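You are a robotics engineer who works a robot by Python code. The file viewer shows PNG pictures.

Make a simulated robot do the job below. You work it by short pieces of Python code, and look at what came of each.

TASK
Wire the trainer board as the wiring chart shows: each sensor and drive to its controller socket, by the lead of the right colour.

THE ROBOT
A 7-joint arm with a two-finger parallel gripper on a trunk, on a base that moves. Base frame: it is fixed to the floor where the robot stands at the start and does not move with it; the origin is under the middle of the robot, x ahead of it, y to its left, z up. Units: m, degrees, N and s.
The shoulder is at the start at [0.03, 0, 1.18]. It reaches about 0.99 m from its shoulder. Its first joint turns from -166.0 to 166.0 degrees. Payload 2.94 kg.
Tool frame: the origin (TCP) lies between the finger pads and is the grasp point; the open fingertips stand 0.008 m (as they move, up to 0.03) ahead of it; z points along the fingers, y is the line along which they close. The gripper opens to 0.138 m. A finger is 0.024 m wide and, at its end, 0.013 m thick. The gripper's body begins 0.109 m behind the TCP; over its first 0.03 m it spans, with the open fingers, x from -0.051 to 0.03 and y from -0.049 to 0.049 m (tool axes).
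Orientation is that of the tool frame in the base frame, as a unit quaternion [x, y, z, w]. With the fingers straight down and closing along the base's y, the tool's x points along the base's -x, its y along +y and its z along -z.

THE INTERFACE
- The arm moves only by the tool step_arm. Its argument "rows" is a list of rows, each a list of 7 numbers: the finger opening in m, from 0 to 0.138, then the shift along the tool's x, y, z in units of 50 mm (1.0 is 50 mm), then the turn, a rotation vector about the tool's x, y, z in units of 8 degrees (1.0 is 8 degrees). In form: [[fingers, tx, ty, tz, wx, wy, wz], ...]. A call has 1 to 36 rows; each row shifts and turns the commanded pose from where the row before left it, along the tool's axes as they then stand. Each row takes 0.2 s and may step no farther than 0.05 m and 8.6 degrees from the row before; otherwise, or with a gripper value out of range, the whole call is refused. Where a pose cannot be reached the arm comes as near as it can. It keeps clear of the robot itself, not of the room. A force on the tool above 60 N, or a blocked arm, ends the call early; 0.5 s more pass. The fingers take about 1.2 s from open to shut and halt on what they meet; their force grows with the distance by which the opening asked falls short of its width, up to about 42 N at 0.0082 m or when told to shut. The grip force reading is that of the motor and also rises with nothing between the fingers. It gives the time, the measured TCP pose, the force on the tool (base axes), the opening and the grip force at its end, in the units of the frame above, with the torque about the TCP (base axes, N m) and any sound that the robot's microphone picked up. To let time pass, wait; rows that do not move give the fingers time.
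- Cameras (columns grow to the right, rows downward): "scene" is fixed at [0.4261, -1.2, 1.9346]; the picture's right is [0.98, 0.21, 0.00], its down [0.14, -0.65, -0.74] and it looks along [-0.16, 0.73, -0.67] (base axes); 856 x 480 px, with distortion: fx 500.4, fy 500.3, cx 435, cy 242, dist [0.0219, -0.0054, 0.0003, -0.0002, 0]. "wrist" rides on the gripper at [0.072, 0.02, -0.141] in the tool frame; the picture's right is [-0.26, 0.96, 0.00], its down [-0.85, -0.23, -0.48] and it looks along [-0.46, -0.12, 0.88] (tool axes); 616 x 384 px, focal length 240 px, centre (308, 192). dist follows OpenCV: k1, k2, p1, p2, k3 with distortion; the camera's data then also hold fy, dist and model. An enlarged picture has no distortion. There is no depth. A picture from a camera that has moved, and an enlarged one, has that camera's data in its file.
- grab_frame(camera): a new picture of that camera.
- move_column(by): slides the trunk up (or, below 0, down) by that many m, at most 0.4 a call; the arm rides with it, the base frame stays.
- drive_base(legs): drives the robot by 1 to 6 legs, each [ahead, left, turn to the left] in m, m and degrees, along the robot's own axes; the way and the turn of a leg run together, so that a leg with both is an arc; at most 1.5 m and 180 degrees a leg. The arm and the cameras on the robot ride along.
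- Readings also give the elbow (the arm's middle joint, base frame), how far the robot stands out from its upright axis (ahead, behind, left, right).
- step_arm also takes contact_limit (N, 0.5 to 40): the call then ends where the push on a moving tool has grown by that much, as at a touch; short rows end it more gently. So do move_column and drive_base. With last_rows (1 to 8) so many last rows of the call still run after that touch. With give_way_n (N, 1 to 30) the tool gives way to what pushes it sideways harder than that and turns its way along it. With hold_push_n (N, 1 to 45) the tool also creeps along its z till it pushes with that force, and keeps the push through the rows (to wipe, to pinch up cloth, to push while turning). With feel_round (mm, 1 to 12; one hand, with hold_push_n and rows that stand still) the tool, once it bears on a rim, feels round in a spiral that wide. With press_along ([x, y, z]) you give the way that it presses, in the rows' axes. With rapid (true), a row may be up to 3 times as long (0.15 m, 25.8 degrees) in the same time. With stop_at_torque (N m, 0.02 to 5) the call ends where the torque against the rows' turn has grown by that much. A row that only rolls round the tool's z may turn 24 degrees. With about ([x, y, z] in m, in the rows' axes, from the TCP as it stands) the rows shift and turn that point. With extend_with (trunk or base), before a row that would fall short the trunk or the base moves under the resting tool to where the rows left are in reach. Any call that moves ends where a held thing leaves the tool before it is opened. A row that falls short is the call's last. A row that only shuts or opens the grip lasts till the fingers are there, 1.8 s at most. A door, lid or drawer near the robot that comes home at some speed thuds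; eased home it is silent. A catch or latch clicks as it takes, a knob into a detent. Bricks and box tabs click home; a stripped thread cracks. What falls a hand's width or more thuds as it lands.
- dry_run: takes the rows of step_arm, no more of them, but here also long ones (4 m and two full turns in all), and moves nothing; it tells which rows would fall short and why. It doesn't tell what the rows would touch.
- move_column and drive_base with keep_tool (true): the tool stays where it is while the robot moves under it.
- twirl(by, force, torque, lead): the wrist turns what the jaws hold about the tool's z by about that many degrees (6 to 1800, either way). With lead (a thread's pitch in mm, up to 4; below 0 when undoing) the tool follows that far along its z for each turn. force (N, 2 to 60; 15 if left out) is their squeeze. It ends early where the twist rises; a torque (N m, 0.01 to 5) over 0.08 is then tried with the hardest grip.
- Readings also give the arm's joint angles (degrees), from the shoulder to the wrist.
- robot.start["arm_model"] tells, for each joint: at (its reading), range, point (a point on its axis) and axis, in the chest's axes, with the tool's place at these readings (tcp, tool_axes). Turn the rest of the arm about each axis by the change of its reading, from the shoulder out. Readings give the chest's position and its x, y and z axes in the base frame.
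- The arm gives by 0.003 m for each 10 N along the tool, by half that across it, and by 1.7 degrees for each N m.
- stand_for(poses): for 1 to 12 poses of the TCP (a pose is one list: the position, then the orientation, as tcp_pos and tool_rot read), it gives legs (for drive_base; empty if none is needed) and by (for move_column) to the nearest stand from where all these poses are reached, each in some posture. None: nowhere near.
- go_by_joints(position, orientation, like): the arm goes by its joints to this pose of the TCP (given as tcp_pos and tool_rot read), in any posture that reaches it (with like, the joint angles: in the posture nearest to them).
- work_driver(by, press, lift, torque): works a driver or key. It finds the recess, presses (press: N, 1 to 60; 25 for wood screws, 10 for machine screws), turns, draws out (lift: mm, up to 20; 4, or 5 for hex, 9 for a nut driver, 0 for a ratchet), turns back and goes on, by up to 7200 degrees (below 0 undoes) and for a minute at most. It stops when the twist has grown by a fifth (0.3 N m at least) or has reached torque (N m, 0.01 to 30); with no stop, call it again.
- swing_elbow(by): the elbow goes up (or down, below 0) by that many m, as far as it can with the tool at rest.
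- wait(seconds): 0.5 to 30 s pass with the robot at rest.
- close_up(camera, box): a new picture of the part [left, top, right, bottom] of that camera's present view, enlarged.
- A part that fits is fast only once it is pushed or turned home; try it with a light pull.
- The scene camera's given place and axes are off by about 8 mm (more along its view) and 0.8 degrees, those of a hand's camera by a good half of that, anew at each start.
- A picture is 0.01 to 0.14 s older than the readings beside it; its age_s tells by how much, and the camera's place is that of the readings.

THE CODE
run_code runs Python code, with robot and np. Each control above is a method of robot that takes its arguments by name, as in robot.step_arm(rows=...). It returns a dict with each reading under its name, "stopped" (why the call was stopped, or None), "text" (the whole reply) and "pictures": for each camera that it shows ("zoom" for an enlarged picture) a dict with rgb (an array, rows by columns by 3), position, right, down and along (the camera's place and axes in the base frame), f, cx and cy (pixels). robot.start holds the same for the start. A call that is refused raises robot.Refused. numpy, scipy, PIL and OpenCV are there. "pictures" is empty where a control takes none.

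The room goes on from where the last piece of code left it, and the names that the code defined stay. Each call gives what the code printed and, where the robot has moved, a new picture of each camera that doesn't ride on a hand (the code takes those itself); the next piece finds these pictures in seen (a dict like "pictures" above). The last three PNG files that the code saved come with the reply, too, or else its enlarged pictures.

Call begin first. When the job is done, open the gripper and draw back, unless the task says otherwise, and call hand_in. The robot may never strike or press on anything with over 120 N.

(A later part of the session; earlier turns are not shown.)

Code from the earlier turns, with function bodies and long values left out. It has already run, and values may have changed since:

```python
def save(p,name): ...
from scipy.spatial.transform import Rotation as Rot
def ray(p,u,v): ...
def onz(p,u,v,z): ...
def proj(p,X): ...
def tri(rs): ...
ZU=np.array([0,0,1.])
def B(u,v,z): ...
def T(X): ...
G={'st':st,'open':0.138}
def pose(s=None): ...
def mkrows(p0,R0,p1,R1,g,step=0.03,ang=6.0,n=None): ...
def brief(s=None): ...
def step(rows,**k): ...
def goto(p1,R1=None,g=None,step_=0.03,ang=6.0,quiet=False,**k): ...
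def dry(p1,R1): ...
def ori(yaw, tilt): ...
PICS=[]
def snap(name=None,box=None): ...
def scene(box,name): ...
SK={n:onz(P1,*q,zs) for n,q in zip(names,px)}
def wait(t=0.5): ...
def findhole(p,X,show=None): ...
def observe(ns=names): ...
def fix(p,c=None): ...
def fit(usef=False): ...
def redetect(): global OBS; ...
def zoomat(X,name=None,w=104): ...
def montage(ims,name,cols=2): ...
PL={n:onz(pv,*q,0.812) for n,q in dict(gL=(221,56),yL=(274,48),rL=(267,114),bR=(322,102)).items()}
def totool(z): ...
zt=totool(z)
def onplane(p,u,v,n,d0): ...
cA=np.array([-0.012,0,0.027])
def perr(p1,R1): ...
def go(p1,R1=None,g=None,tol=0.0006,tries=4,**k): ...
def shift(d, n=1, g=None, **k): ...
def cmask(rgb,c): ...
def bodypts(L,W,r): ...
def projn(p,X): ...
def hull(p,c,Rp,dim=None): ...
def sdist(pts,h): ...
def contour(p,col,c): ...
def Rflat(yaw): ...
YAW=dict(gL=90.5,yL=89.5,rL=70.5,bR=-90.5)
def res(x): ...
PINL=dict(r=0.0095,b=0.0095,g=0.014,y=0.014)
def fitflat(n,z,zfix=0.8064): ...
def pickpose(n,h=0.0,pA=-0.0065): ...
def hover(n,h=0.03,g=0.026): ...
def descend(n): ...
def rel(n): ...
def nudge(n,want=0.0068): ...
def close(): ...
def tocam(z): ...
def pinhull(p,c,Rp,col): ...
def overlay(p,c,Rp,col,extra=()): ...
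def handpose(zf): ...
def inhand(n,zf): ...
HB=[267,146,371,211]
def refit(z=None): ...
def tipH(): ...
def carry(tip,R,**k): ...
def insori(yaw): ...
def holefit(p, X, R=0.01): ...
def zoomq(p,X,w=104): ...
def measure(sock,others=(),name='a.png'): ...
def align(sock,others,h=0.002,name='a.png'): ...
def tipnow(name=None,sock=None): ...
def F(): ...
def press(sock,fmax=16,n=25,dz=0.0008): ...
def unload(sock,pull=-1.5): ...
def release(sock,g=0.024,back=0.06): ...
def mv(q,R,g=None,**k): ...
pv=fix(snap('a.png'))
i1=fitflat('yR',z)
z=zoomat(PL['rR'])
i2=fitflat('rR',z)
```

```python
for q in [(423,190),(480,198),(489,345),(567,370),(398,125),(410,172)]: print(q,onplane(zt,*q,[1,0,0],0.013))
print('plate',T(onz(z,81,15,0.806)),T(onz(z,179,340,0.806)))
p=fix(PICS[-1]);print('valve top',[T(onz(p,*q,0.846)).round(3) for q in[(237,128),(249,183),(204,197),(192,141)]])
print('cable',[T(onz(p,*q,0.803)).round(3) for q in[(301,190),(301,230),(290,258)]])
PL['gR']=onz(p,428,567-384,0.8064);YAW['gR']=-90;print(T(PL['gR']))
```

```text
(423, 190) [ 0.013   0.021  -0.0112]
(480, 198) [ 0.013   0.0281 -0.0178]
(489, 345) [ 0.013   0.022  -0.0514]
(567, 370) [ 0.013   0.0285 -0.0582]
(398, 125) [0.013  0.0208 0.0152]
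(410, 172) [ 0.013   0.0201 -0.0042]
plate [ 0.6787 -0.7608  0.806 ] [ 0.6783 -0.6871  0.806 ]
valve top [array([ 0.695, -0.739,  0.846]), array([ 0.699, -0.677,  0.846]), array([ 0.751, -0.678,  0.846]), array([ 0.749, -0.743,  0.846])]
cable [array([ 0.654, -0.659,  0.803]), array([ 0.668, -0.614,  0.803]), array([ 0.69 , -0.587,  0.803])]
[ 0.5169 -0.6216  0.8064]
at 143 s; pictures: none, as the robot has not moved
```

```python
def rel(n,z):
    p,R=handpose(z);d=Rflat(YAW[n]).T@(PL[n]-(p+R@cA));print('plug centre from corner (along,side,up) mm',(d*1000).round(1),'tcp z',round(pose()[0][2],4));return d
def hover(n,h=0.03,g=0.024):
    p,R=pickpose(n,h);mv(T(p),R,g=g);wait()
    z=zoomat(PL[n]);im=fitflat(n,z);montage([im,snap()],'a.png')
def descend(n,want=0.0068,up=0.0040):
    p,R=pickpose(n,0.006);s=goto(p,R,step_=0.008,quiet=True,contact_limit=6);wait();brief()
    if s['stopped']: raise Exception(s['stopped'])
    for i in range(6):
        z=zoomat(PL[n]);im=fitflat(n,z);d=rel(n,z)
        zt_=(d[2]+(PL[n][2]-(pose()[0]+pose()[1]@cA)[2]))/2
        e=np.array([d[0]-want,d[1],zt_-up])
        if abs(e[0])<0.0009 and abs(e[1])<0.0012 and abs(e[2])<0.0008:break
        s=shift(T(Rflat(YAW[n])@e*0.7),2,contact_limit=6);wait()
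        if s['stopped']:print('touch');brief();break
    brief();montage([im,snap()],'b.png')
hover('rR',g=0.023)
descend('rR')
```

```text
t=144 uvz [ 0.6496 -0.6859  0.8575] F [-0.3  0.3 -0.5] gap 0.0227 grip 0.1 J [-24.2, 96.4, -77.5, 72.2, -132.6, -55.9, 74.5] 
rR fit [ 0.6433 -0.7009  0.8064] -103.3 moved mm [-1.2  0.9  0. ] med res 1.06
t=146 uvz [ 0.6458 -0.684   0.8363] F [-0.1 -0.7 -0.1] gap 0.0227 grip 0.1 J [-24.5, 98.1, -76.5, 72.2, -131.6, -54.2, 75.0] 
rR fit [ 0.6437 -0.7017  0.8064] -103.5 moved mm [ 0.4 -0.8  0. ] med res 0.98
plug centre from corner (along,side,up) mm [ 7.6  1.1 -3.6] tcp z 0.8363
rR fit [ 0.6436 -0.701   0.8064] -103.4 moved mm [-0.1  0.6  0. ] med res 0.98
plug centre from corner (along,side,up) mm [6.5 1.2 1.7] tcp z 0.8319
rR fit [ 0.6443 -0.7016  0.8064] -103.2 moved mm [ 0.7 -0.5  0. ] med res 0.8
plug centre from corner (along,side,up) mm [ 6.6 -0.4  4.2] tcp z 0.8304
t=149 uvz [ 0.6468 -0.6857  0.8304] F [0.4 0.  0.1] gap 0.0227 grip 0.1 J [-24.0, 98.8, -76.4, 71.2, -131.5, -54.2, 75.7]
at 149 s; pictures: scene, a.png, b.png
```

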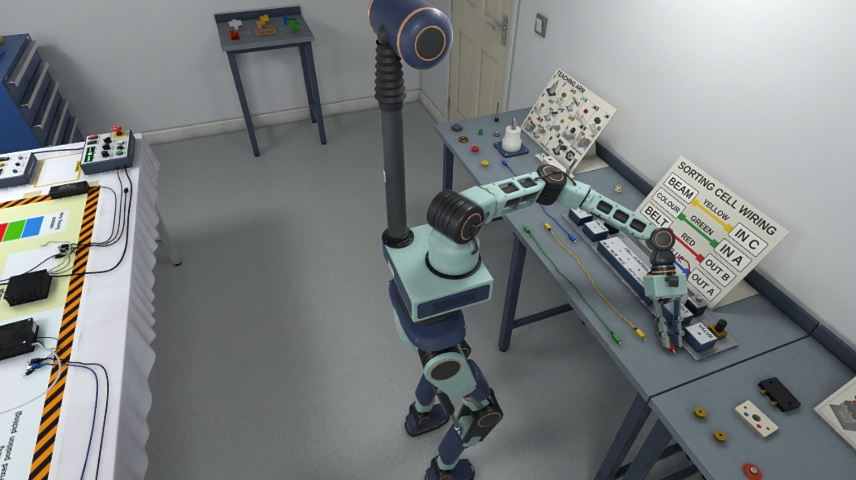

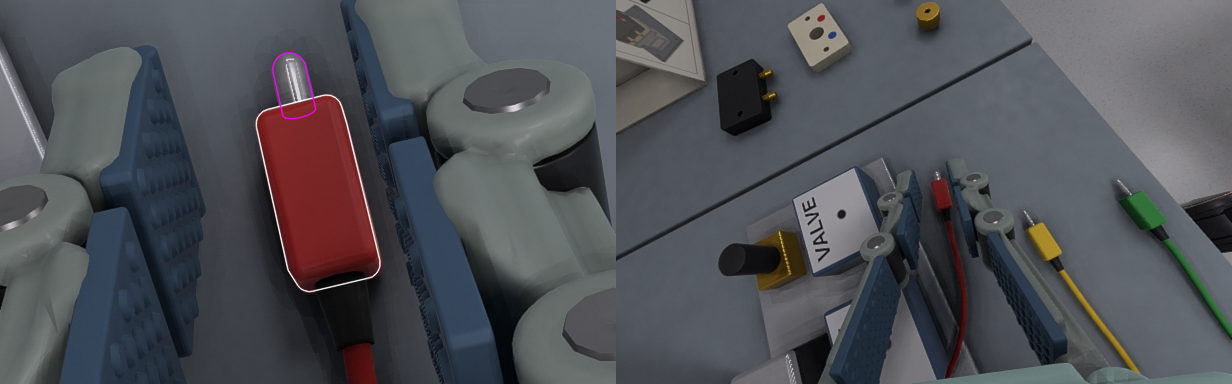

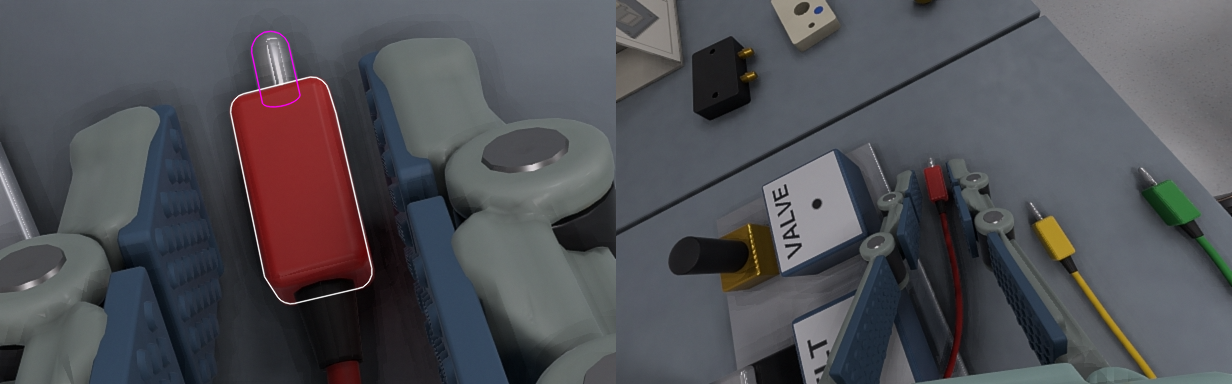

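```python
def grab(n,lift=0.03):
    zb=zoomat(PL[n]);fitflat(n,zb)
    close();z=fix(snap(None,HB));inhand(n,z)
    # average the two pose readings for the height
    p,R=pose();c2=R.T@(PL[n]-p);up=R.T@ZU
    G['c']=G['c']+up*((c2-G['c'])@up)*0.5;G['c'][1]=-0.0002
    ang=np.arctan2(G['Rp'][2,0],G['Rp'][0,0]);a=np.array([np.cos(ang),0,np.sin(ang)]);y=np.array([0,np.sign(G['Rp'][1,1]),0]);G['Rp']=np.stack([a,y,np.cross(a,y)],1)
    i1=refit()
    shift([0,0,lift],3);wait();brief();G['ref']=snap(None,HB)
    i2=overlay(tocam(G['ref']),G['c'],G['Rp'],n[0]);montage([i1,i2],'a.png')
grab('rR')
print(G['st']['elbow'])
s=robot.swing_elbow(by=0.2);G['st']=s;brief();print(s['elbow'])
scene([580,220,760,380],'b.png')
```

```text
rR fit [ 0.6443 -0.7016  0.8064] -103.1 moved mm [0. 0. 0.] med res 0.74
t=152 uvz [ 0.6467 -0.6858  0.8304] F [ 0.  -0.5  0. ] gap 0.013 grip 37.7 J [-23.9, 98.4, -76.1, 71.5, -131.2, -54.1, 75.2] 
in hand [-4.0921 -1.6432 29.467 ] [ 0.7105 -0.0071  0.7037]
refit mm [-0.11  0.15 -0.09] deg [ 0.35 -0.06 -0.41] c [-4.3 -0.4 29.5]
t=153 uvz [ 0.6482 -0.6834  0.8602] F [-0.4 -0.2 -0.2] gap 0.013 grip 36.9 J [-24.8, 96.1, -77.4, 73.5, -132.0, -55.0, 73.3] 
[0.5171, 0.0221, 1.1356]
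t=155 uvz [ 0.6479 -0.6834  0.8603] F [1.1 1.  0.8] gap 0.013 grip 38.5 J [-20.1, 87.7, -60.7, 71.9, -155.0, -47.2, 87.1] 
[0.5388, 0.0087, 1.2018]
at 155 s; pictures: scene, a.png, b.png
```

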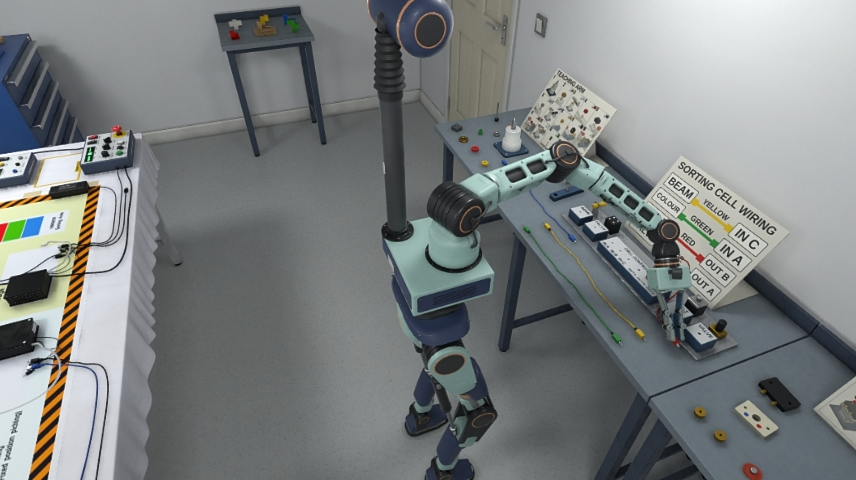

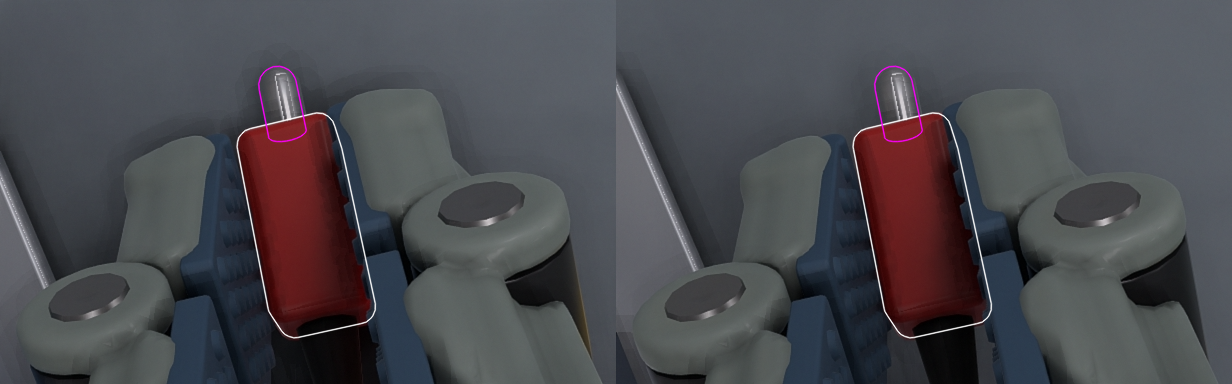

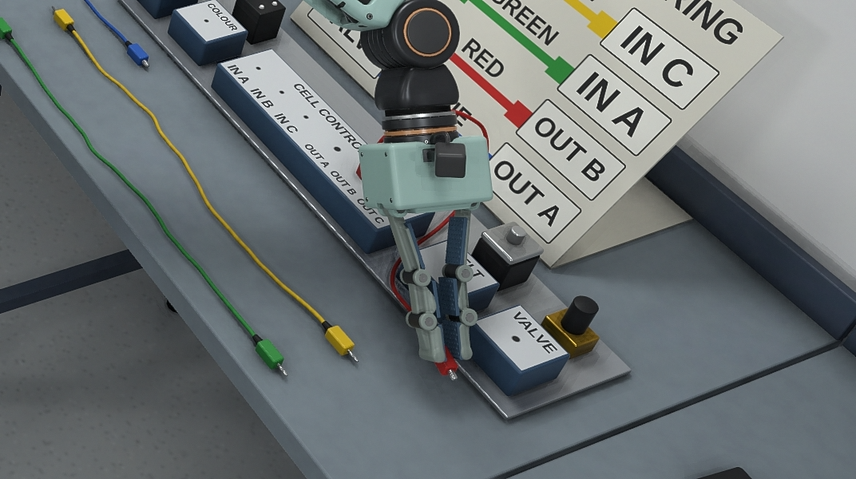

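```python
def drypath(wps):
    p0,R0=pose();rows=[]
    for tip,R in wps:
        p=B(*tip)-R@tipH();rows+=mkrows(p0,R0,p,R,G['open'],n=36//len(wps));p0,R0=p,R
    return robot.dry_run(rows=rows)['text']
sb=T(SK['belt'])
wps=[((0.645,-0.71,0.91),ori(77,-35)),((0.66,-0.68,0.93),ori(65,10)),((0.69,-0.64,0.91),insori(30)),((sb[0],sb[1],0.875),insori(0))]
print(drypath(wps))
```

```text
every row is in reach
at 155 s; pictures: scene
```

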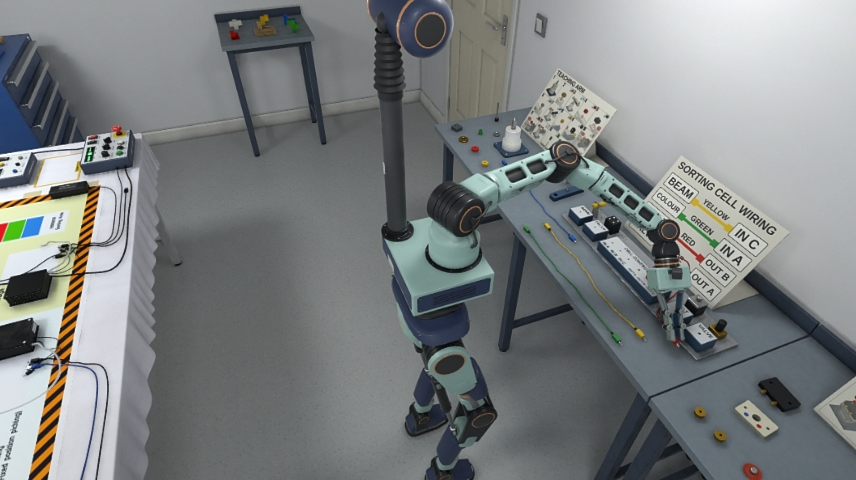

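```python
ims=[]
for w in wps[:3]:
    carry(*w);print(G['st']['elbow'])
wait();scene([580,220,760,380],'a.png')
carry(*wps[3]);wait();print(G['st']['elbow'])
scene([580,220,760,380],'b.png')
e=measure('belt',('valve','outC'),'c.png')
```

```text
t=156 uvz [ 0.6533 -0.6776  0.9409] F [ 0.6 -0.2  0.6] gap 0.013 grip 37.5 J [-20.6, 76.9, -67.2, 77.5, -142.6, -53.3, 68.3] 
[0.5355, 0.005, 1.2659]
t=159 uvz [ 0.6611 -0.6746  0.9765] F [ 0.1  0.  -0.4] gap 0.013 grip 37.1 J [7.8, 62.8, -50.1, 66.4, -124.6, -75.4, 56.0] 
[0.6084, -0.1453, 1.3399]
t=161 uvz [ 0.6676 -0.652   0.9493] F [-0.4  0.4 -0.7] gap 0.013 grip 37.5 J [19.2, 56.3, -34.3, 93.0, -88.5, -66.4, 47.6] 
[0.6085, -0.2064, 1.3722]
t=164 uvz [ 0.6944 -0.6226  0.9147] F [-0.7 -1.1 -0.2] gap 0.013 grip 38.1 J [7.2, 51.3, -30.2, 109.5, -56.7, -43.1, 46.2] 
[0.5745, -0.1473, 1.3878]
board shift [0.4 1.2 0.6] res [-0.  -0.6 -0.2 -0.4  0.2  1.9] | hole-tip mm [ -1.51   0.12 -29.76] lean deg [-0.1 -0.1]
at 164 s; pictures: scene, a.png, b.png, c.png
```

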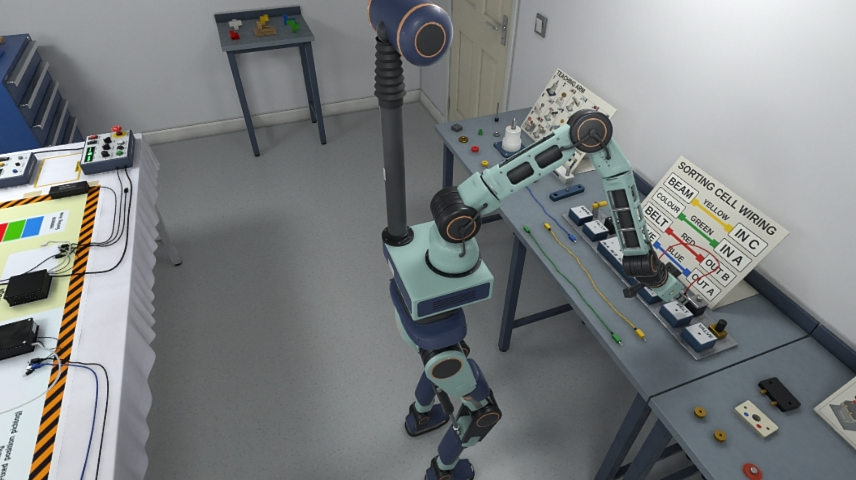

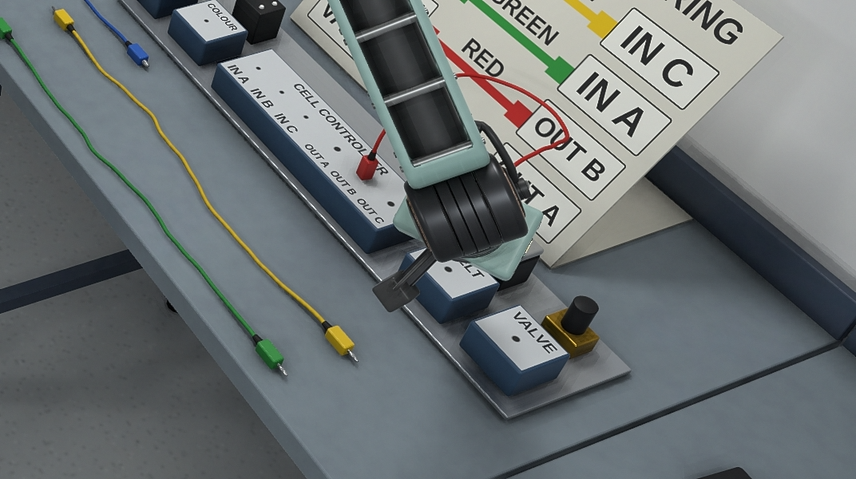

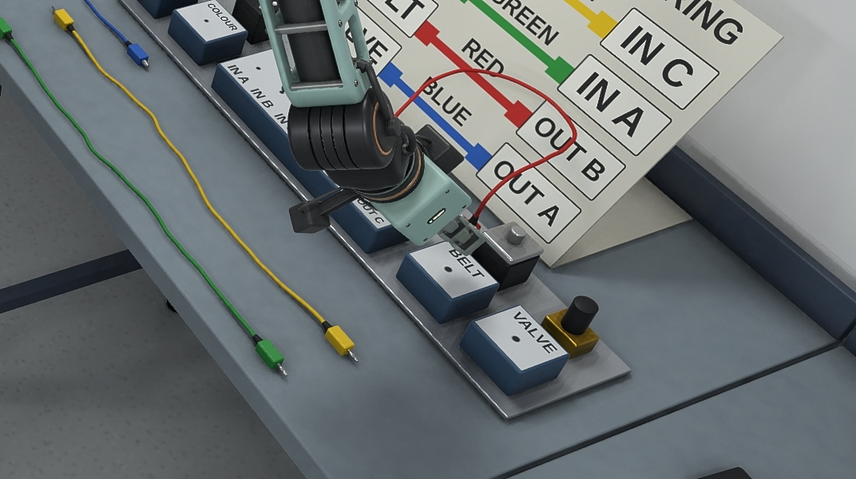

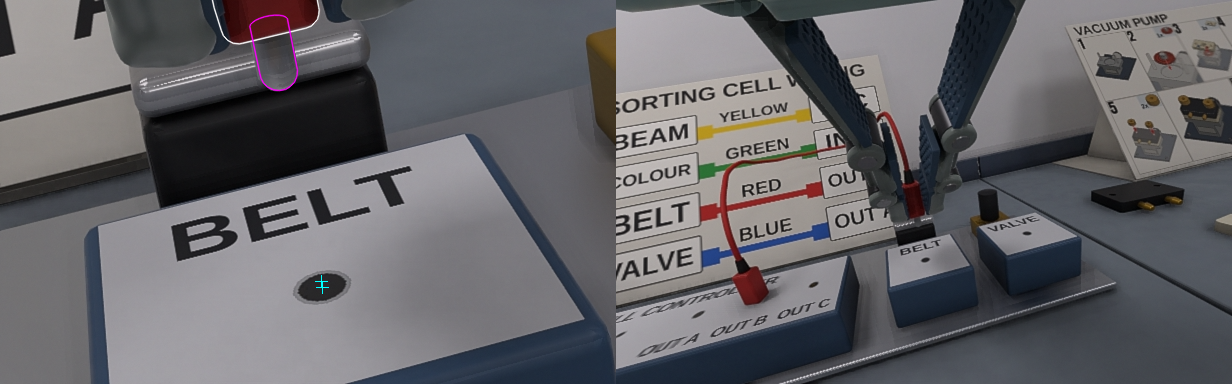

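```python
def align(sock,others,h=0.002,name='a.png',tol=0.0006):
    for i in range(7):
        e=measure(sock,others,name);d=e+[0,0,h]
        if np.hypot(d[0],d[1])<tol and abs(d[2])<0.0012:break
        big=np.linalg.norm(d)>0.006
        if big: d=d+[0,0,0.002]
        shift(d*(1 if big else 0.55),4 if big else 2);wait()
    return e
def press(sock,fmax=16,n=45,dz=0.0008):
    L=PINL[G['n'][0]]*1000;log=[]
    for i in range(n):
        f=F();lat=np.clip(f[:2]*0.00008,-0.0004,0.0004)
        s=shift([lat[0],lat[1],-dz]);wait();p,R=pose()
        d=T(p+R@tipH()-SK[sock])*1000
        print(d.round(1),F().round(1),G['st']['finger_gap'])
        if F()[2]>fmax or np.linalg.norm(F()[:2])>10 or s['stopped'] or d[2]<-L-3:break
        if F()[2]>6 and d[2]>-1.5: print('on rim?');break
e=align('belt',('valve','outC'))
press('belt',fmax=15)
tipnow('b.png','belt');
```

```text
board shift [0.4 1.2 0.6] res [-0.  -0.6 -0.2 -0.4  0.2  1.9] | hole-tip mm [ -1.51   0.13 -29.75] lean deg [-0.1 -0.1]
board shift [0.2 0.5 0.6] res [-0.5 -0.6  0.3 -0.7  0.8  2.1] | hole-tip mm [-1.06  0.1  -4.6 ] lean deg [-0.1 -0.2]
board shift [-0.9 -0.5 -1.1] res [ 0.4  1.  -0.6 -1.2 -0.4 -1.1] | hole-tip mm [ 0.17  0.02 -2.88] lean deg [-0.  -0.1]
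[ 0.2 -0.1  1.2] [-0.4 -0.1 -0.3] 0.013
[-0.3  0.4  1.8] [ 0.3  0.1 -0.2] 0.013
[-0.5  0.5  1.7] [-0.2 -0.2  0. ] 0.013
[-0.7  0.5  0.1] [-0.2  0.7  0. ] 0.013
[-0.1  1.1 -0.7] [-0.5  0.5  0.9] 0.013
[ 0.   0.9 -1.1] [0.2 0.1 1.6] 0.013
[ 1.4  0.2 -3.1] [-0.1  0.2  2.4] 0.013
[ 1.4  0.2 -3.6] [ 0.4 -0.   3.1] 0.013
[-0.4 -0.4 -1.9] [-0.1  0.3  4.1] 0.013
[-0.4 -0.4 -1.9] [-0.1  0.3  4.2] 0.013
[-1.8  0.1 -2.9] [-0.1  0.   4.7] 0.013
[-1.8  0.2 -3.1] [-0.3  0.   6. ] 0.013
[-0.5 -0.4 -4.4] [-0.4 -0.3  7. ] 0.013
[-0.6 -0.4 -4.5] [-0.5  0.   7.4] 0.013
[ 1.1 -0.5 -5.1] [-0.4  0.9  9.3] 0.013
[ 1.2 -0.4 -5.2] [ 1.1 -0.3  9. ] 0.013
[-2.   0.5 -5.2] [-0.8  0.3 10.9] 0.013
[-2.   0.7 -5.3] [-0.8 -0.1 11.6] 0.013
[-2.   0.7 -5.3] [-0.7  0.4 11.8] 0.013
   ! heard: snap
[-0.4  1.5 -7.6] [ 1.1 -0.5  8.8] 0.013
[ -0.4  -0.1 -10.4] [-0.1 -0.1  8.9] 0.013
[ -0.3  -0.2 -10.8] [-0.3  0.5  8.8] 0.013
[ -0.4  -0.3 -10.9] [-2.2  0.5 12. ] 0.013
[ -0.3  -0.2 -10.9] [-1.7  0.9 11.5] 0.013
[-1.3 -0.2 -9.5] [ 0.4  0.2 12.8] 0.013
[-1.4 -0.2 -9.6] [-0.5  0.2 14.5] 0.013
[-1.2 -0.3 -9.4] [-0.7  0.1 16.8] 0.013
tip-socket mm [ 1.5  0.5 -9.6]
at 191 s; pictures: scene, a.png, b.png
```

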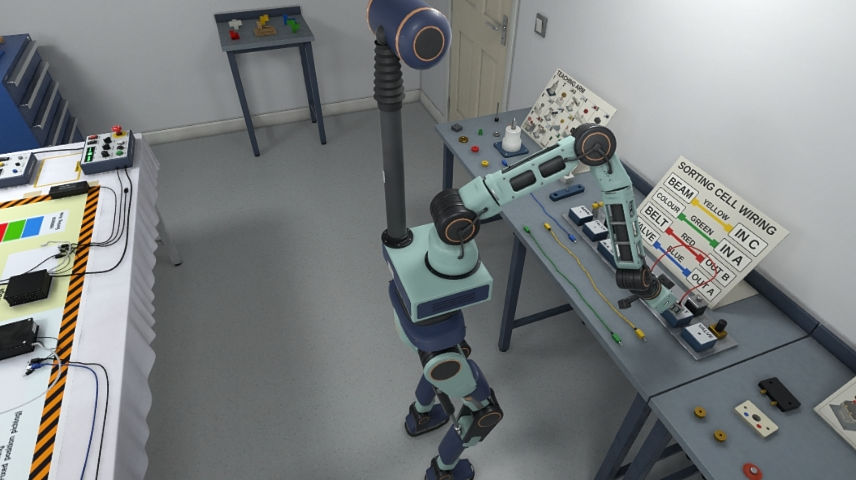

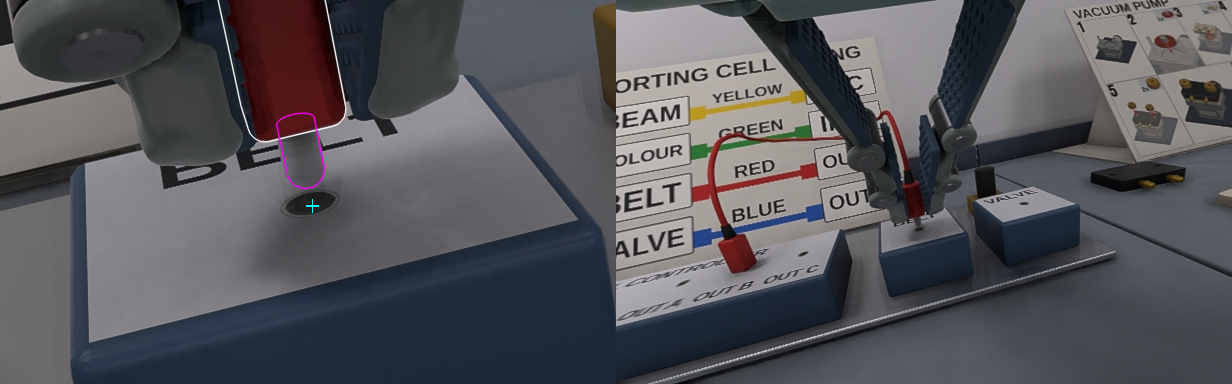

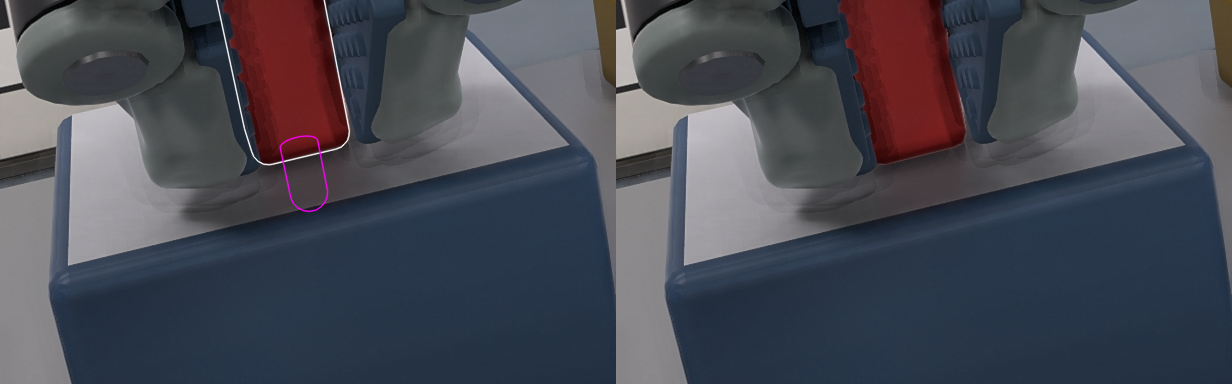

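```python
def unload(sock,pull=-1.5):
    for i in range(16):
        f=F()
        if f[2]<pull:break
        dz=np.clip((f[2]-pull)*0.00022,0.0005,0.002);lat=np.clip(f[:2]*0.00006,-0.0003,0.0003)
        shift([lat[0],lat[1],dz]);wait();p,R=pose();d=T(p+R@tipH()-SK[sock])*1000
        print(d.round(1),F().round(1))
        if d[2]>-PINL[G['n'][0]]*1000+2.5 and F()[2]<1:break
unload('belt');release('belt')
scene([580,220,760,380],'b.png')
```

```text
[-1.3 -0.3 -9.6] [ 0.5  0.3 12.8]
[-1.4 -0.3 -9.6] [ 1.1 -0.3  9.2]
[-1.3 -0.3 -9.6] [ 2.1 -1.   5.5]
[-1.3 -0.2 -9.5] [ 2.2 -0.7  3.8]
[-1.4 -0.3 -9.6] [ 2.4 -1.   2.7]
[-1.4 -0.2 -9.5] [ 3.  -1.5  1.2]
[-1.4 -0.2 -9.6] [ 3.4 -0.9 -0.9]
[-1.3 -0.2 -9.5] [ 1.  -0.3 -1.2]
[ -0.3  -0.3 -10.2] [ 0.1  2.2 -5.3]
t=201 uvz [ 0.6922 -0.6217  0.8756] F [ 0.1  0.1 -0.2] gap 0.0238 grip 0.1 J [7.8, 55.6, -29.5, 108.1, -53.5, -44.7, 43.8] 
t=203 uvz [ 0.6494 -0.6213  0.9201] F [0.  0.2 0.2] gap 0.0238 grip 0.2 J [8.1, 46.9, -31.8, 117.3, -57.5, -46.1, 42.1]
at 203 s; pictures: scene, a.png, b.png
```

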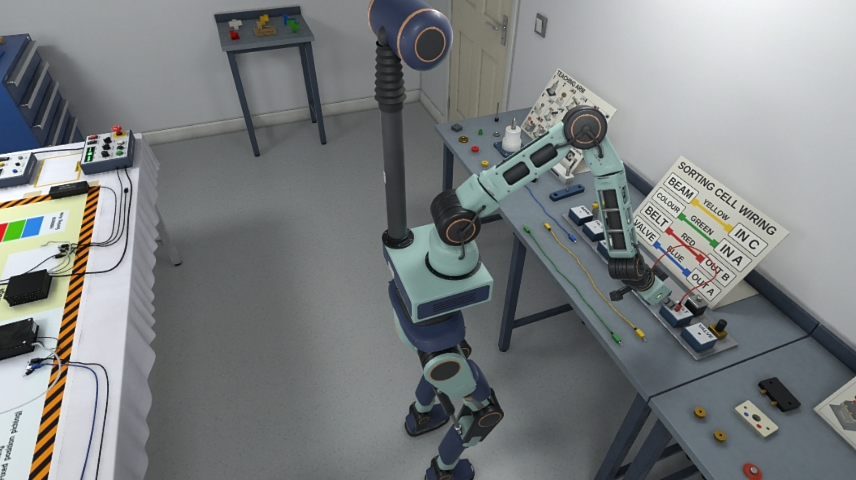

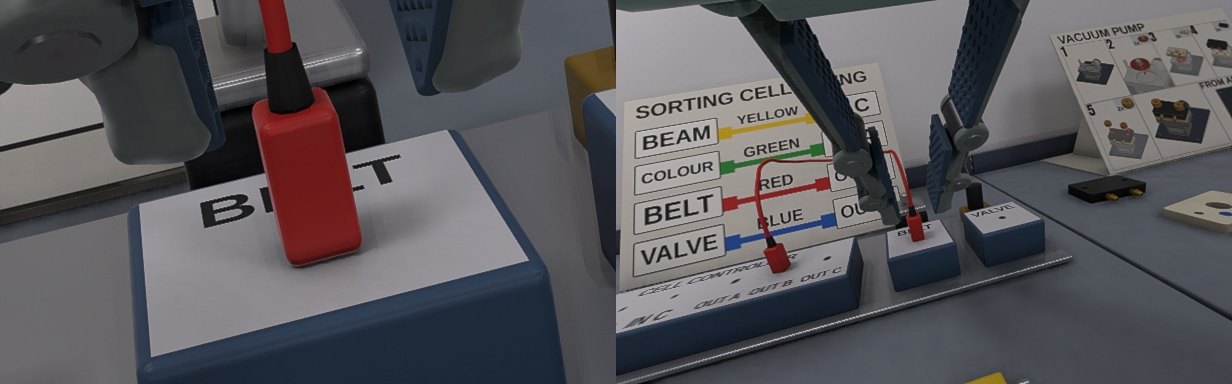

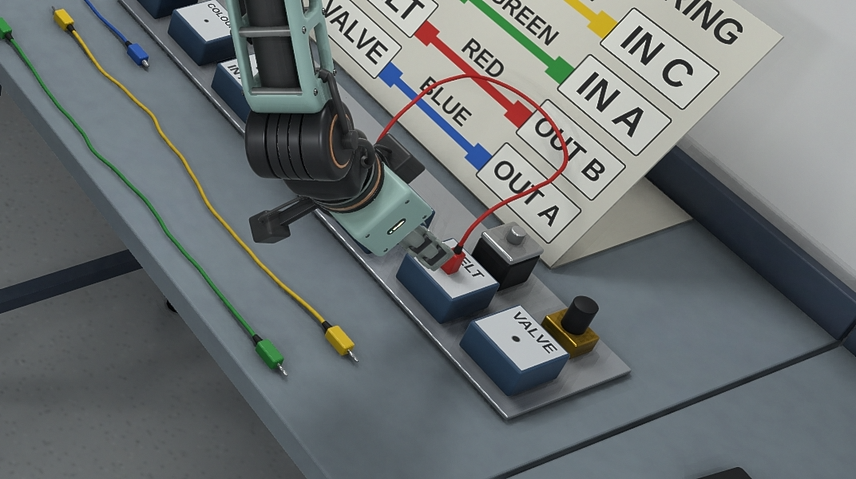

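```python
def gj(q,R,like):
    s=robot.go_by_joints(position=[float(a) for a in B(*q)],orientation=[float(a) for a in Rot.from_matrix(R).as_quat()],like=like);G['st']=s;brief()
mv((0.56,-0.60,1.06),ori(0,35))
gj((0.55,-0.30,1.08),ori(40,0),[-10,20,0,100,0,60,-50])
mv((0.58,-0.10,1.0),ori(90,-25),g=0.05);wait()
pv=fix(snap('a.png'))
scene([480,140,680,290],'b.png')
```

```text
t=205 uvz [ 0.559  -0.6012  1.0586] F [ 0.4 -0.3  0.5] gap 0.0238 grip 0.1 J [-0.9, 16.4, -42.2, 126.8, -105.1, -32.4, 79.9] 
t=208 uvz [ 0.5498 -0.2996  1.0797] F [ 0.4 -0.4 -0.1] gap 0.0238 grip 0.1 J [-19.0, 16.7, -10.2, 106.5, 3.4, 57.1, -32.5] 
t=211 uvz [ 0.5798 -0.1002  1.    ] F [-0.2  0.  -1.5] gap 0.0498 grip 0.3 J [-41.8, 48.8, -2.9, 71.1, -17.4, 77.2, -44.0]
at 212 s; pictures: scene, a.png, b.png
```

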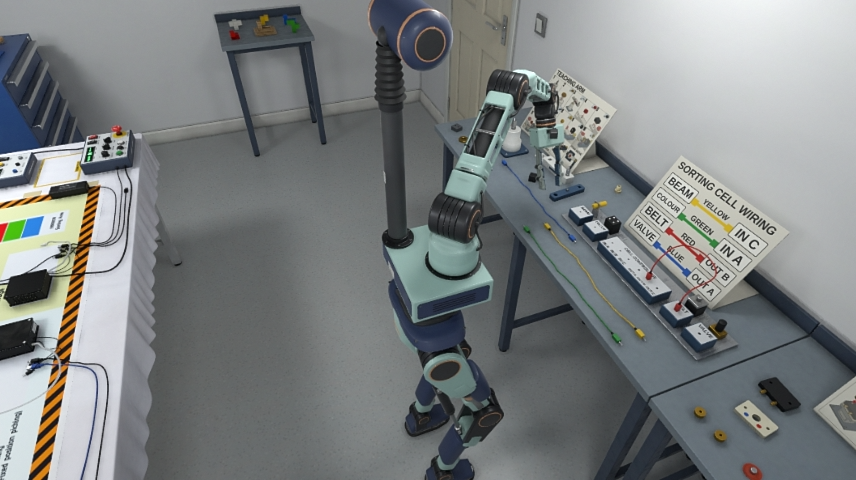

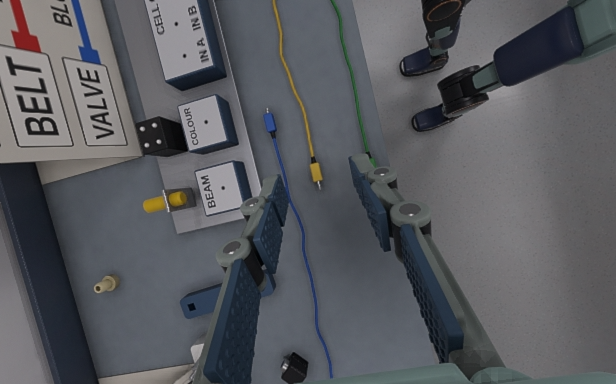

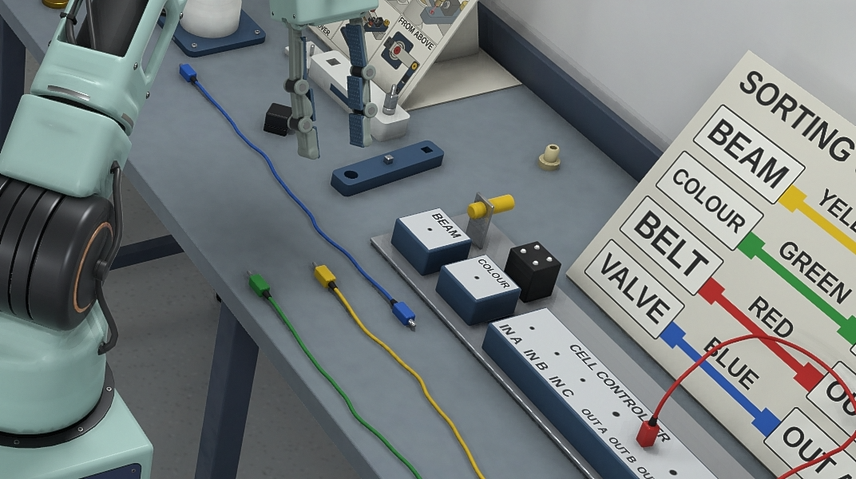

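```python
for n,q in dict(cube=(306,366),bar=(274,283),c1=(330,370),c2=(315,290),c3=(303,235)).items():print(n,T(onz(pv,*q,0.805)))
hover('bR');descend('bR')
```

```text
cube [0.677  0.1627 0.805 ]
bar [0.6939 0.0253 0.805 ]
c1 [0.6418 0.1744 0.805 ]
c2 [0.6348 0.0477 0.805 ]
c3 [ 0.6325 -0.0375  0.805 ]
t=213 uvz [ 0.6414 -0.1912  0.8603] F [-0.7 -0.4 -0.6] gap 0.0241 grip 0.0 J [-39.9, 74.9, -9.5, 53.5, -26.3, 80.9, -44.0] 
bR fit [ 0.6398 -0.2084  0.8064] -89.9 moved mm [-0.3  1.2  0.1] med res 0.37
t=216 uvz [ 0.6387 -0.1916  0.8359] F [ 0.1  0.  -0.1] gap 0.0241 grip 0.0 J [-39.8, 77.7, -9.3, 52.0, -26.3, 80.0, -43.1] 
bR fit [ 0.6399 -0.2073  0.8064] -89.8 moved mm [0.1 1.1 0. ] med res 0.69
plug centre from corner (along,side,up) mm [ 6.5  0.6 -1.2] tcp z 0.8359
bR fit [ 0.6394 -0.2079  0.8064] -89.9 moved mm [-0.5 -0.6  0. ] med res 0.74
plug centre from corner (along,side,up) mm [6.4 0.6 2.6] tcp z 0.8314
bR fit [ 0.6397 -0.2081  0.8064] -90.0 moved mm [ 0.4 -0.2  0. ] med res 0.61
plug centre from corner (along,side,up) mm [6.7 0.6 2.8] tcp z 0.831
bR fit [ 0.6388 -0.2078  0.8064] -89.9 moved mm [-0.9  0.3  0. ] med res 0.53
plug centre from corner (along,side,up) mm [ 7.1 -0.7  4.4] tcp z 0.8302
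t=219 uvz [ 0.6398 -0.1909  0.8302] F [-0.  -0.2  0.2] gap 0.0241 grip 0.2 J [-39.7, 78.7, -9.3, 50.8, -26.3, 80.2, -43.2]
at 219 s; pictures: scene, a.png, b.png
```

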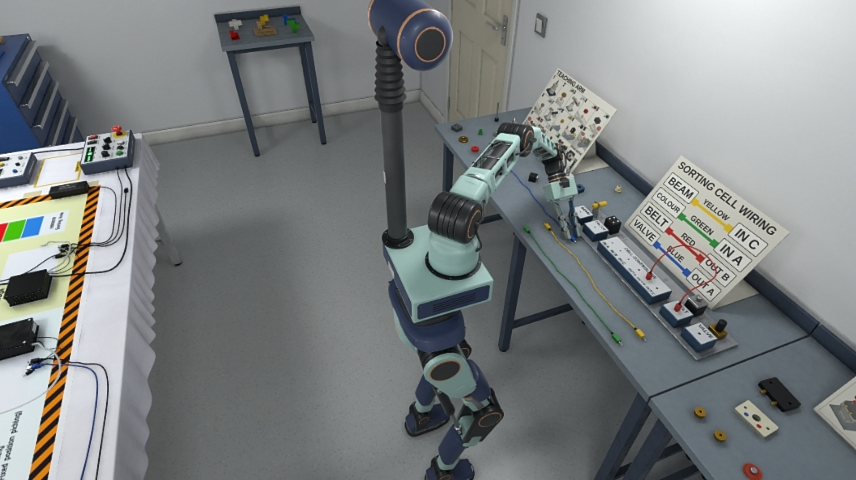

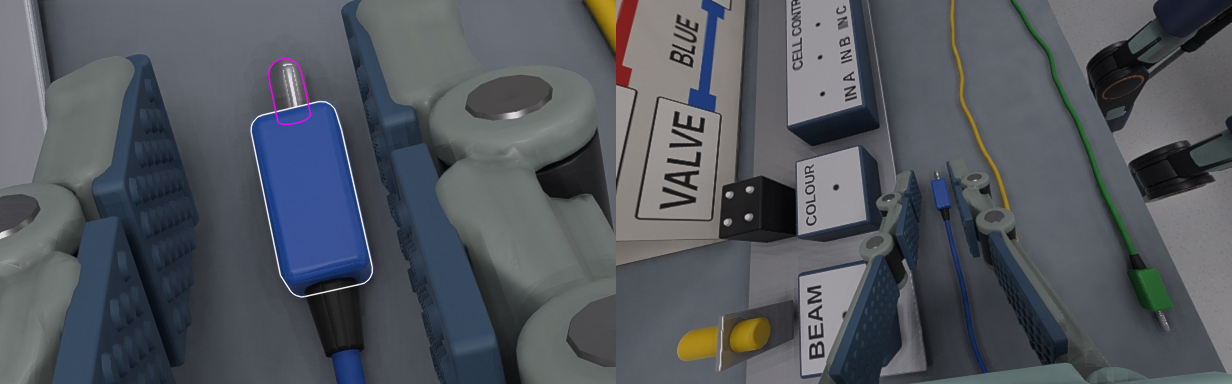

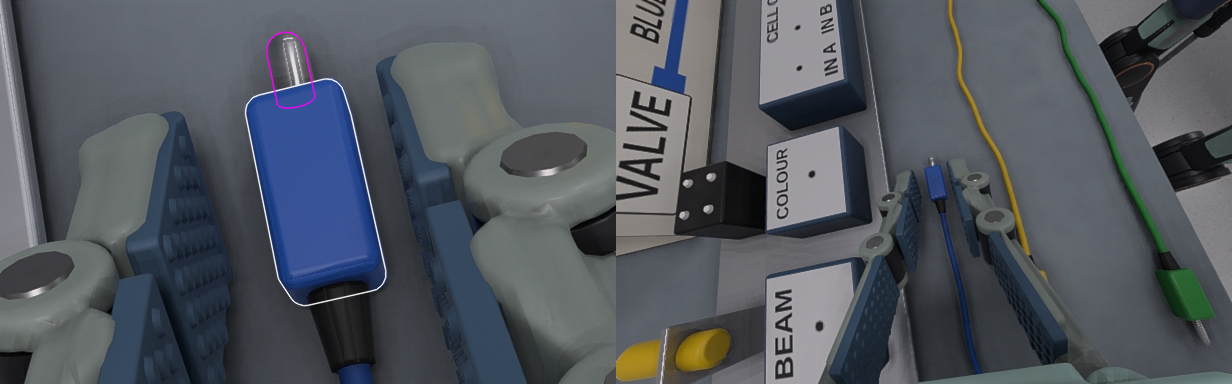

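```python
grab('bR')
carry((0.636,-0.45,0.85),ori(90,-40),step_=0.015)
wait();scene([480,140,720,350],'b.png')
carry((0.636,-0.68,0.86),ori(90,-25),step_=0.015)
wait();scene([520,190,740,370],'c.png')
```

```text
bR fit [ 0.6388 -0.2078  0.8064] -89.9 moved mm [ 0. -0.  0.] med res 0.51
t=222 uvz [ 0.6397 -0.1908  0.8303] F [-0.2  0.   0. ] gap 0.0133 grip 39.2 J [-39.7, 78.7, -9.3, 50.8, -26.3, 80.2, -43.2] 
in hand [-3.9704  0.7533 29.0114] [0.7125 0.0028 0.7017]
refit mm [ 0.06 -0.14 -0.05] deg [-0.04  0.08  0.8 ] c [-4.1 -0.1 29.3]
t=223 uvz [ 0.6414 -0.1915  0.8618] F [ 0.2 -0.1 -0. ] gap 0.0133 grip 38.9 J [-39.9, 74.7, -9.4, 53.8, -26.5, 80.9, -43.9] 
t=227 uvz [ 0.6338 -0.4113  0.876 ] F [-0.2  0.  -0.6] gap 0.0133 grip 38.9 J [-26.4, 57.1, -15.8, 89.7, -32.7, 51.6, -49.4] 
t=231 uvz [ 0.6348 -0.6504  0.8938] F [-0.6  0.  -0.9] gap 0.0133 grip 39.4 J [11.0, 49.9, -8.0, 90.2, -30.0, 37.1, -82.0]
at 232 s; pictures: scene, a.png, b.png, c.png
```

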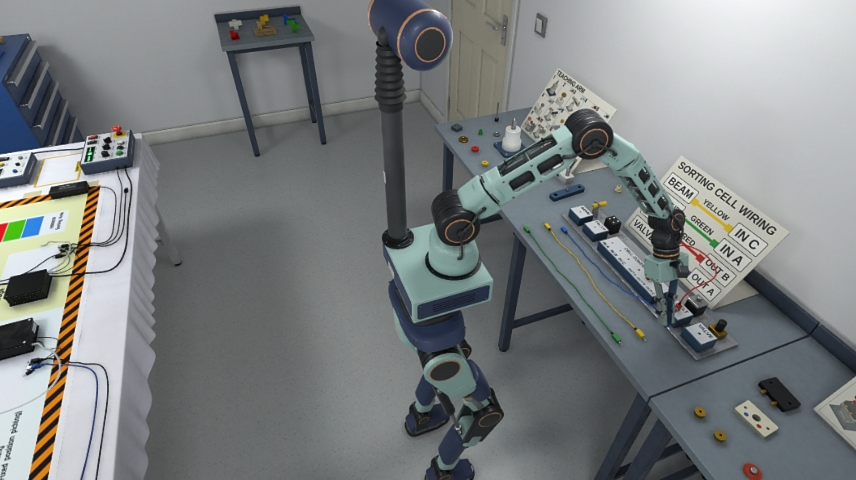

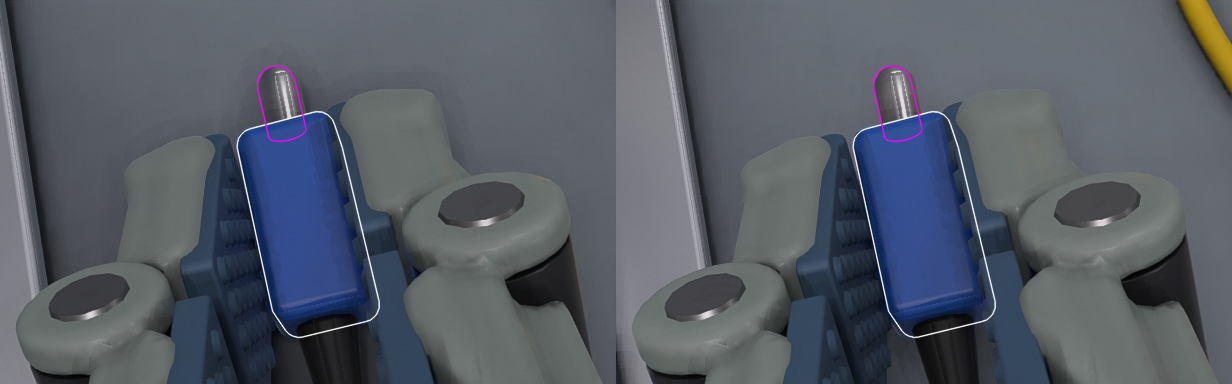

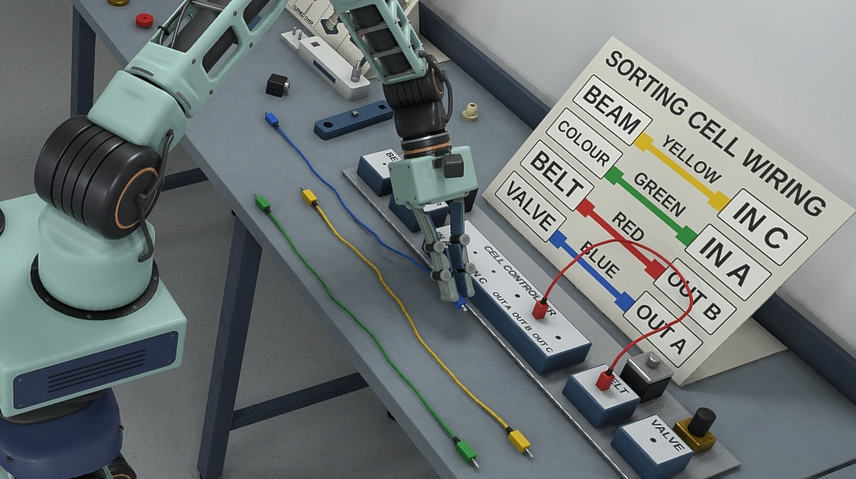

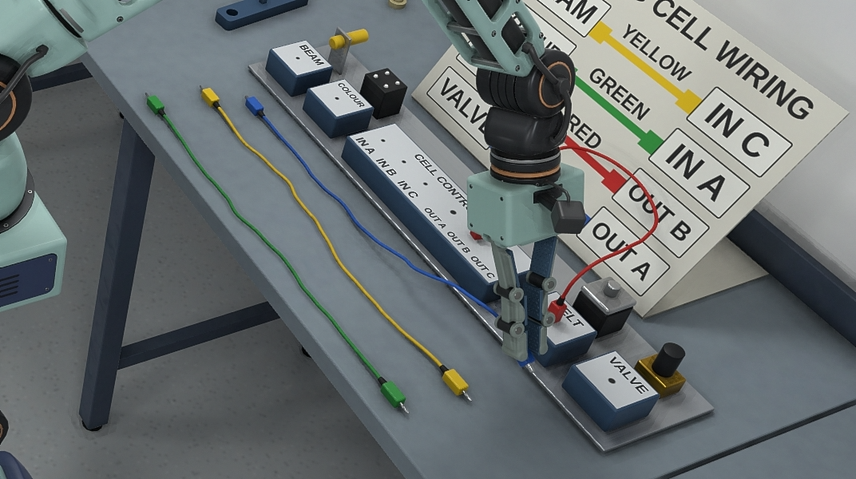

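```python
sb=T(SK['valve'])
wps=[((0.64,-0.72,0.88),ori(85,10)),((0.66,-0.73,0.89),insori(55)),((sb[0],sb[1],0.875),insori(15))]
print(drypath(wps))
for w in wps: carry(*w,step_=0.015)
wait();print(G['st']['elbow'])
scene([520,190,760,380],'b.png')
e=measure('valve',('outC',),'c.png')
```

```text
every row is in reach
t=234 uvz [ 0.6386 -0.7149  0.926 ] F [0.2 0.7 0.4] gap 0.0133 grip 38.8 J [44.2, 59.8, 16.4, 60.4, -5.9, 65.6, -117.6] 
t=236 uvz [ 0.6471 -0.7508  0.9305] F [ 0.8 -0.8  0.5] gap 0.0133 grip 38.6 J [60.6, 75.5, 27.3, 43.6, 17.1, 77.2, -110.4] 
t=238 uvz [ 0.6951 -0.7184  0.9145] F [ 0.2 -0.1 -0.4] gap 0.0133 grip 38.4 J [66.5, 60.4, 33.4, 86.7, 35.7, 22.9, -99.2] 
[0.58, -0.4277, 1.3337]
board shift [0.2 0.8 0.3] res [-0.  -0.1  0.   0.3] | hole-tip mm [ -0.69   0.33 -28.89] lean deg [0.  0.1]
at 239 s; pictures: scene, b.png, c.png
```

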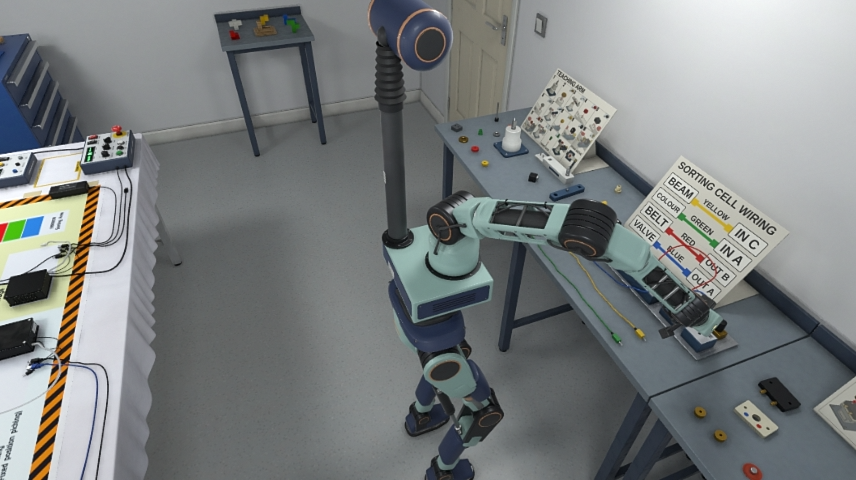

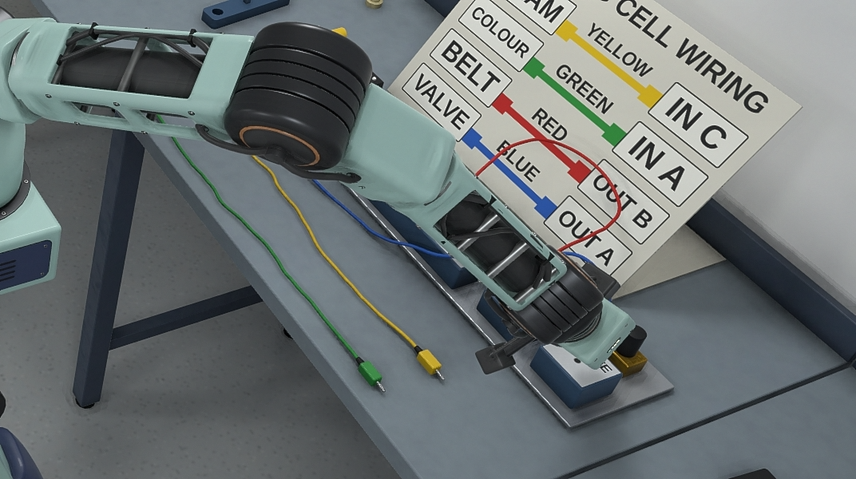

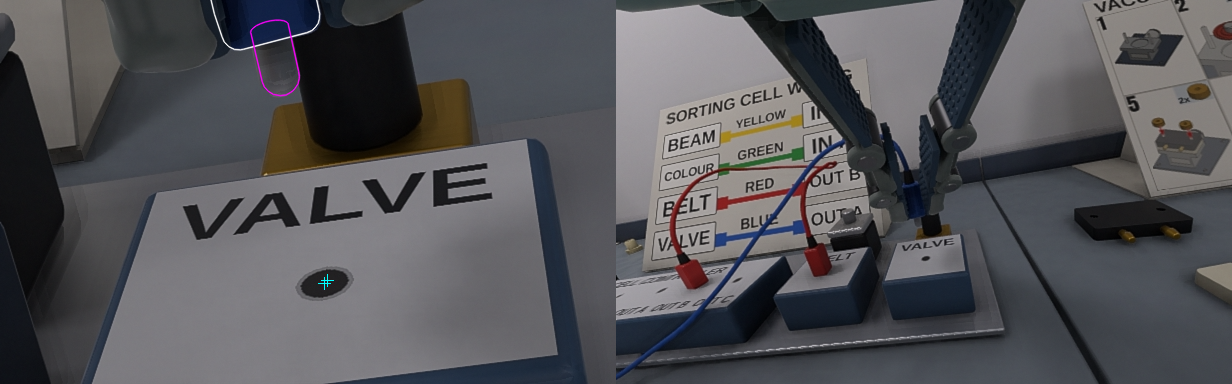

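```python
e=align('valve',('outC',))
press('valve',fmax=15)
tipnow('b.png','valve');
```

```text
board shift [0.2 0.7 0.3] res [-0.  -0.1  0.   0.3] | hole-tip mm [ -0.69   0.33 -28.88] lean deg [0.  0.1]
no hole valve
no hole outC
Traceback (most recent call last):
  File "code44", line 2, in <module>
    e=align('valve',('outC',))
  File "code38", line 4, in align
    e=measure(sock,others,name);d=e+[0,0,h]
  File "code25", line 30, in measure
    s=least_squares(res,np.zeros(3),x_scale=0.001);d=s.x
  File "code25", line 29, in res
    def res(d): return np.r_[np.concatenate([(proj(z,SK[n]+d)-uv)/(0.4 if n==sock else 1.0) for n,z,uv in obs]),d/np.array([0.002,0.002,0.001])]
                             ~~~~~~~~~~~~~~^^^^^^^^^^^^^^^^^^^^^^^^^^^^^^^^^^^^^^^^^^^^^^^^^^^^^^^^^^^^^^^^^^^^
ValueError: need at least one array to concatenate
at 241 s; pictures: scene, a.png
```

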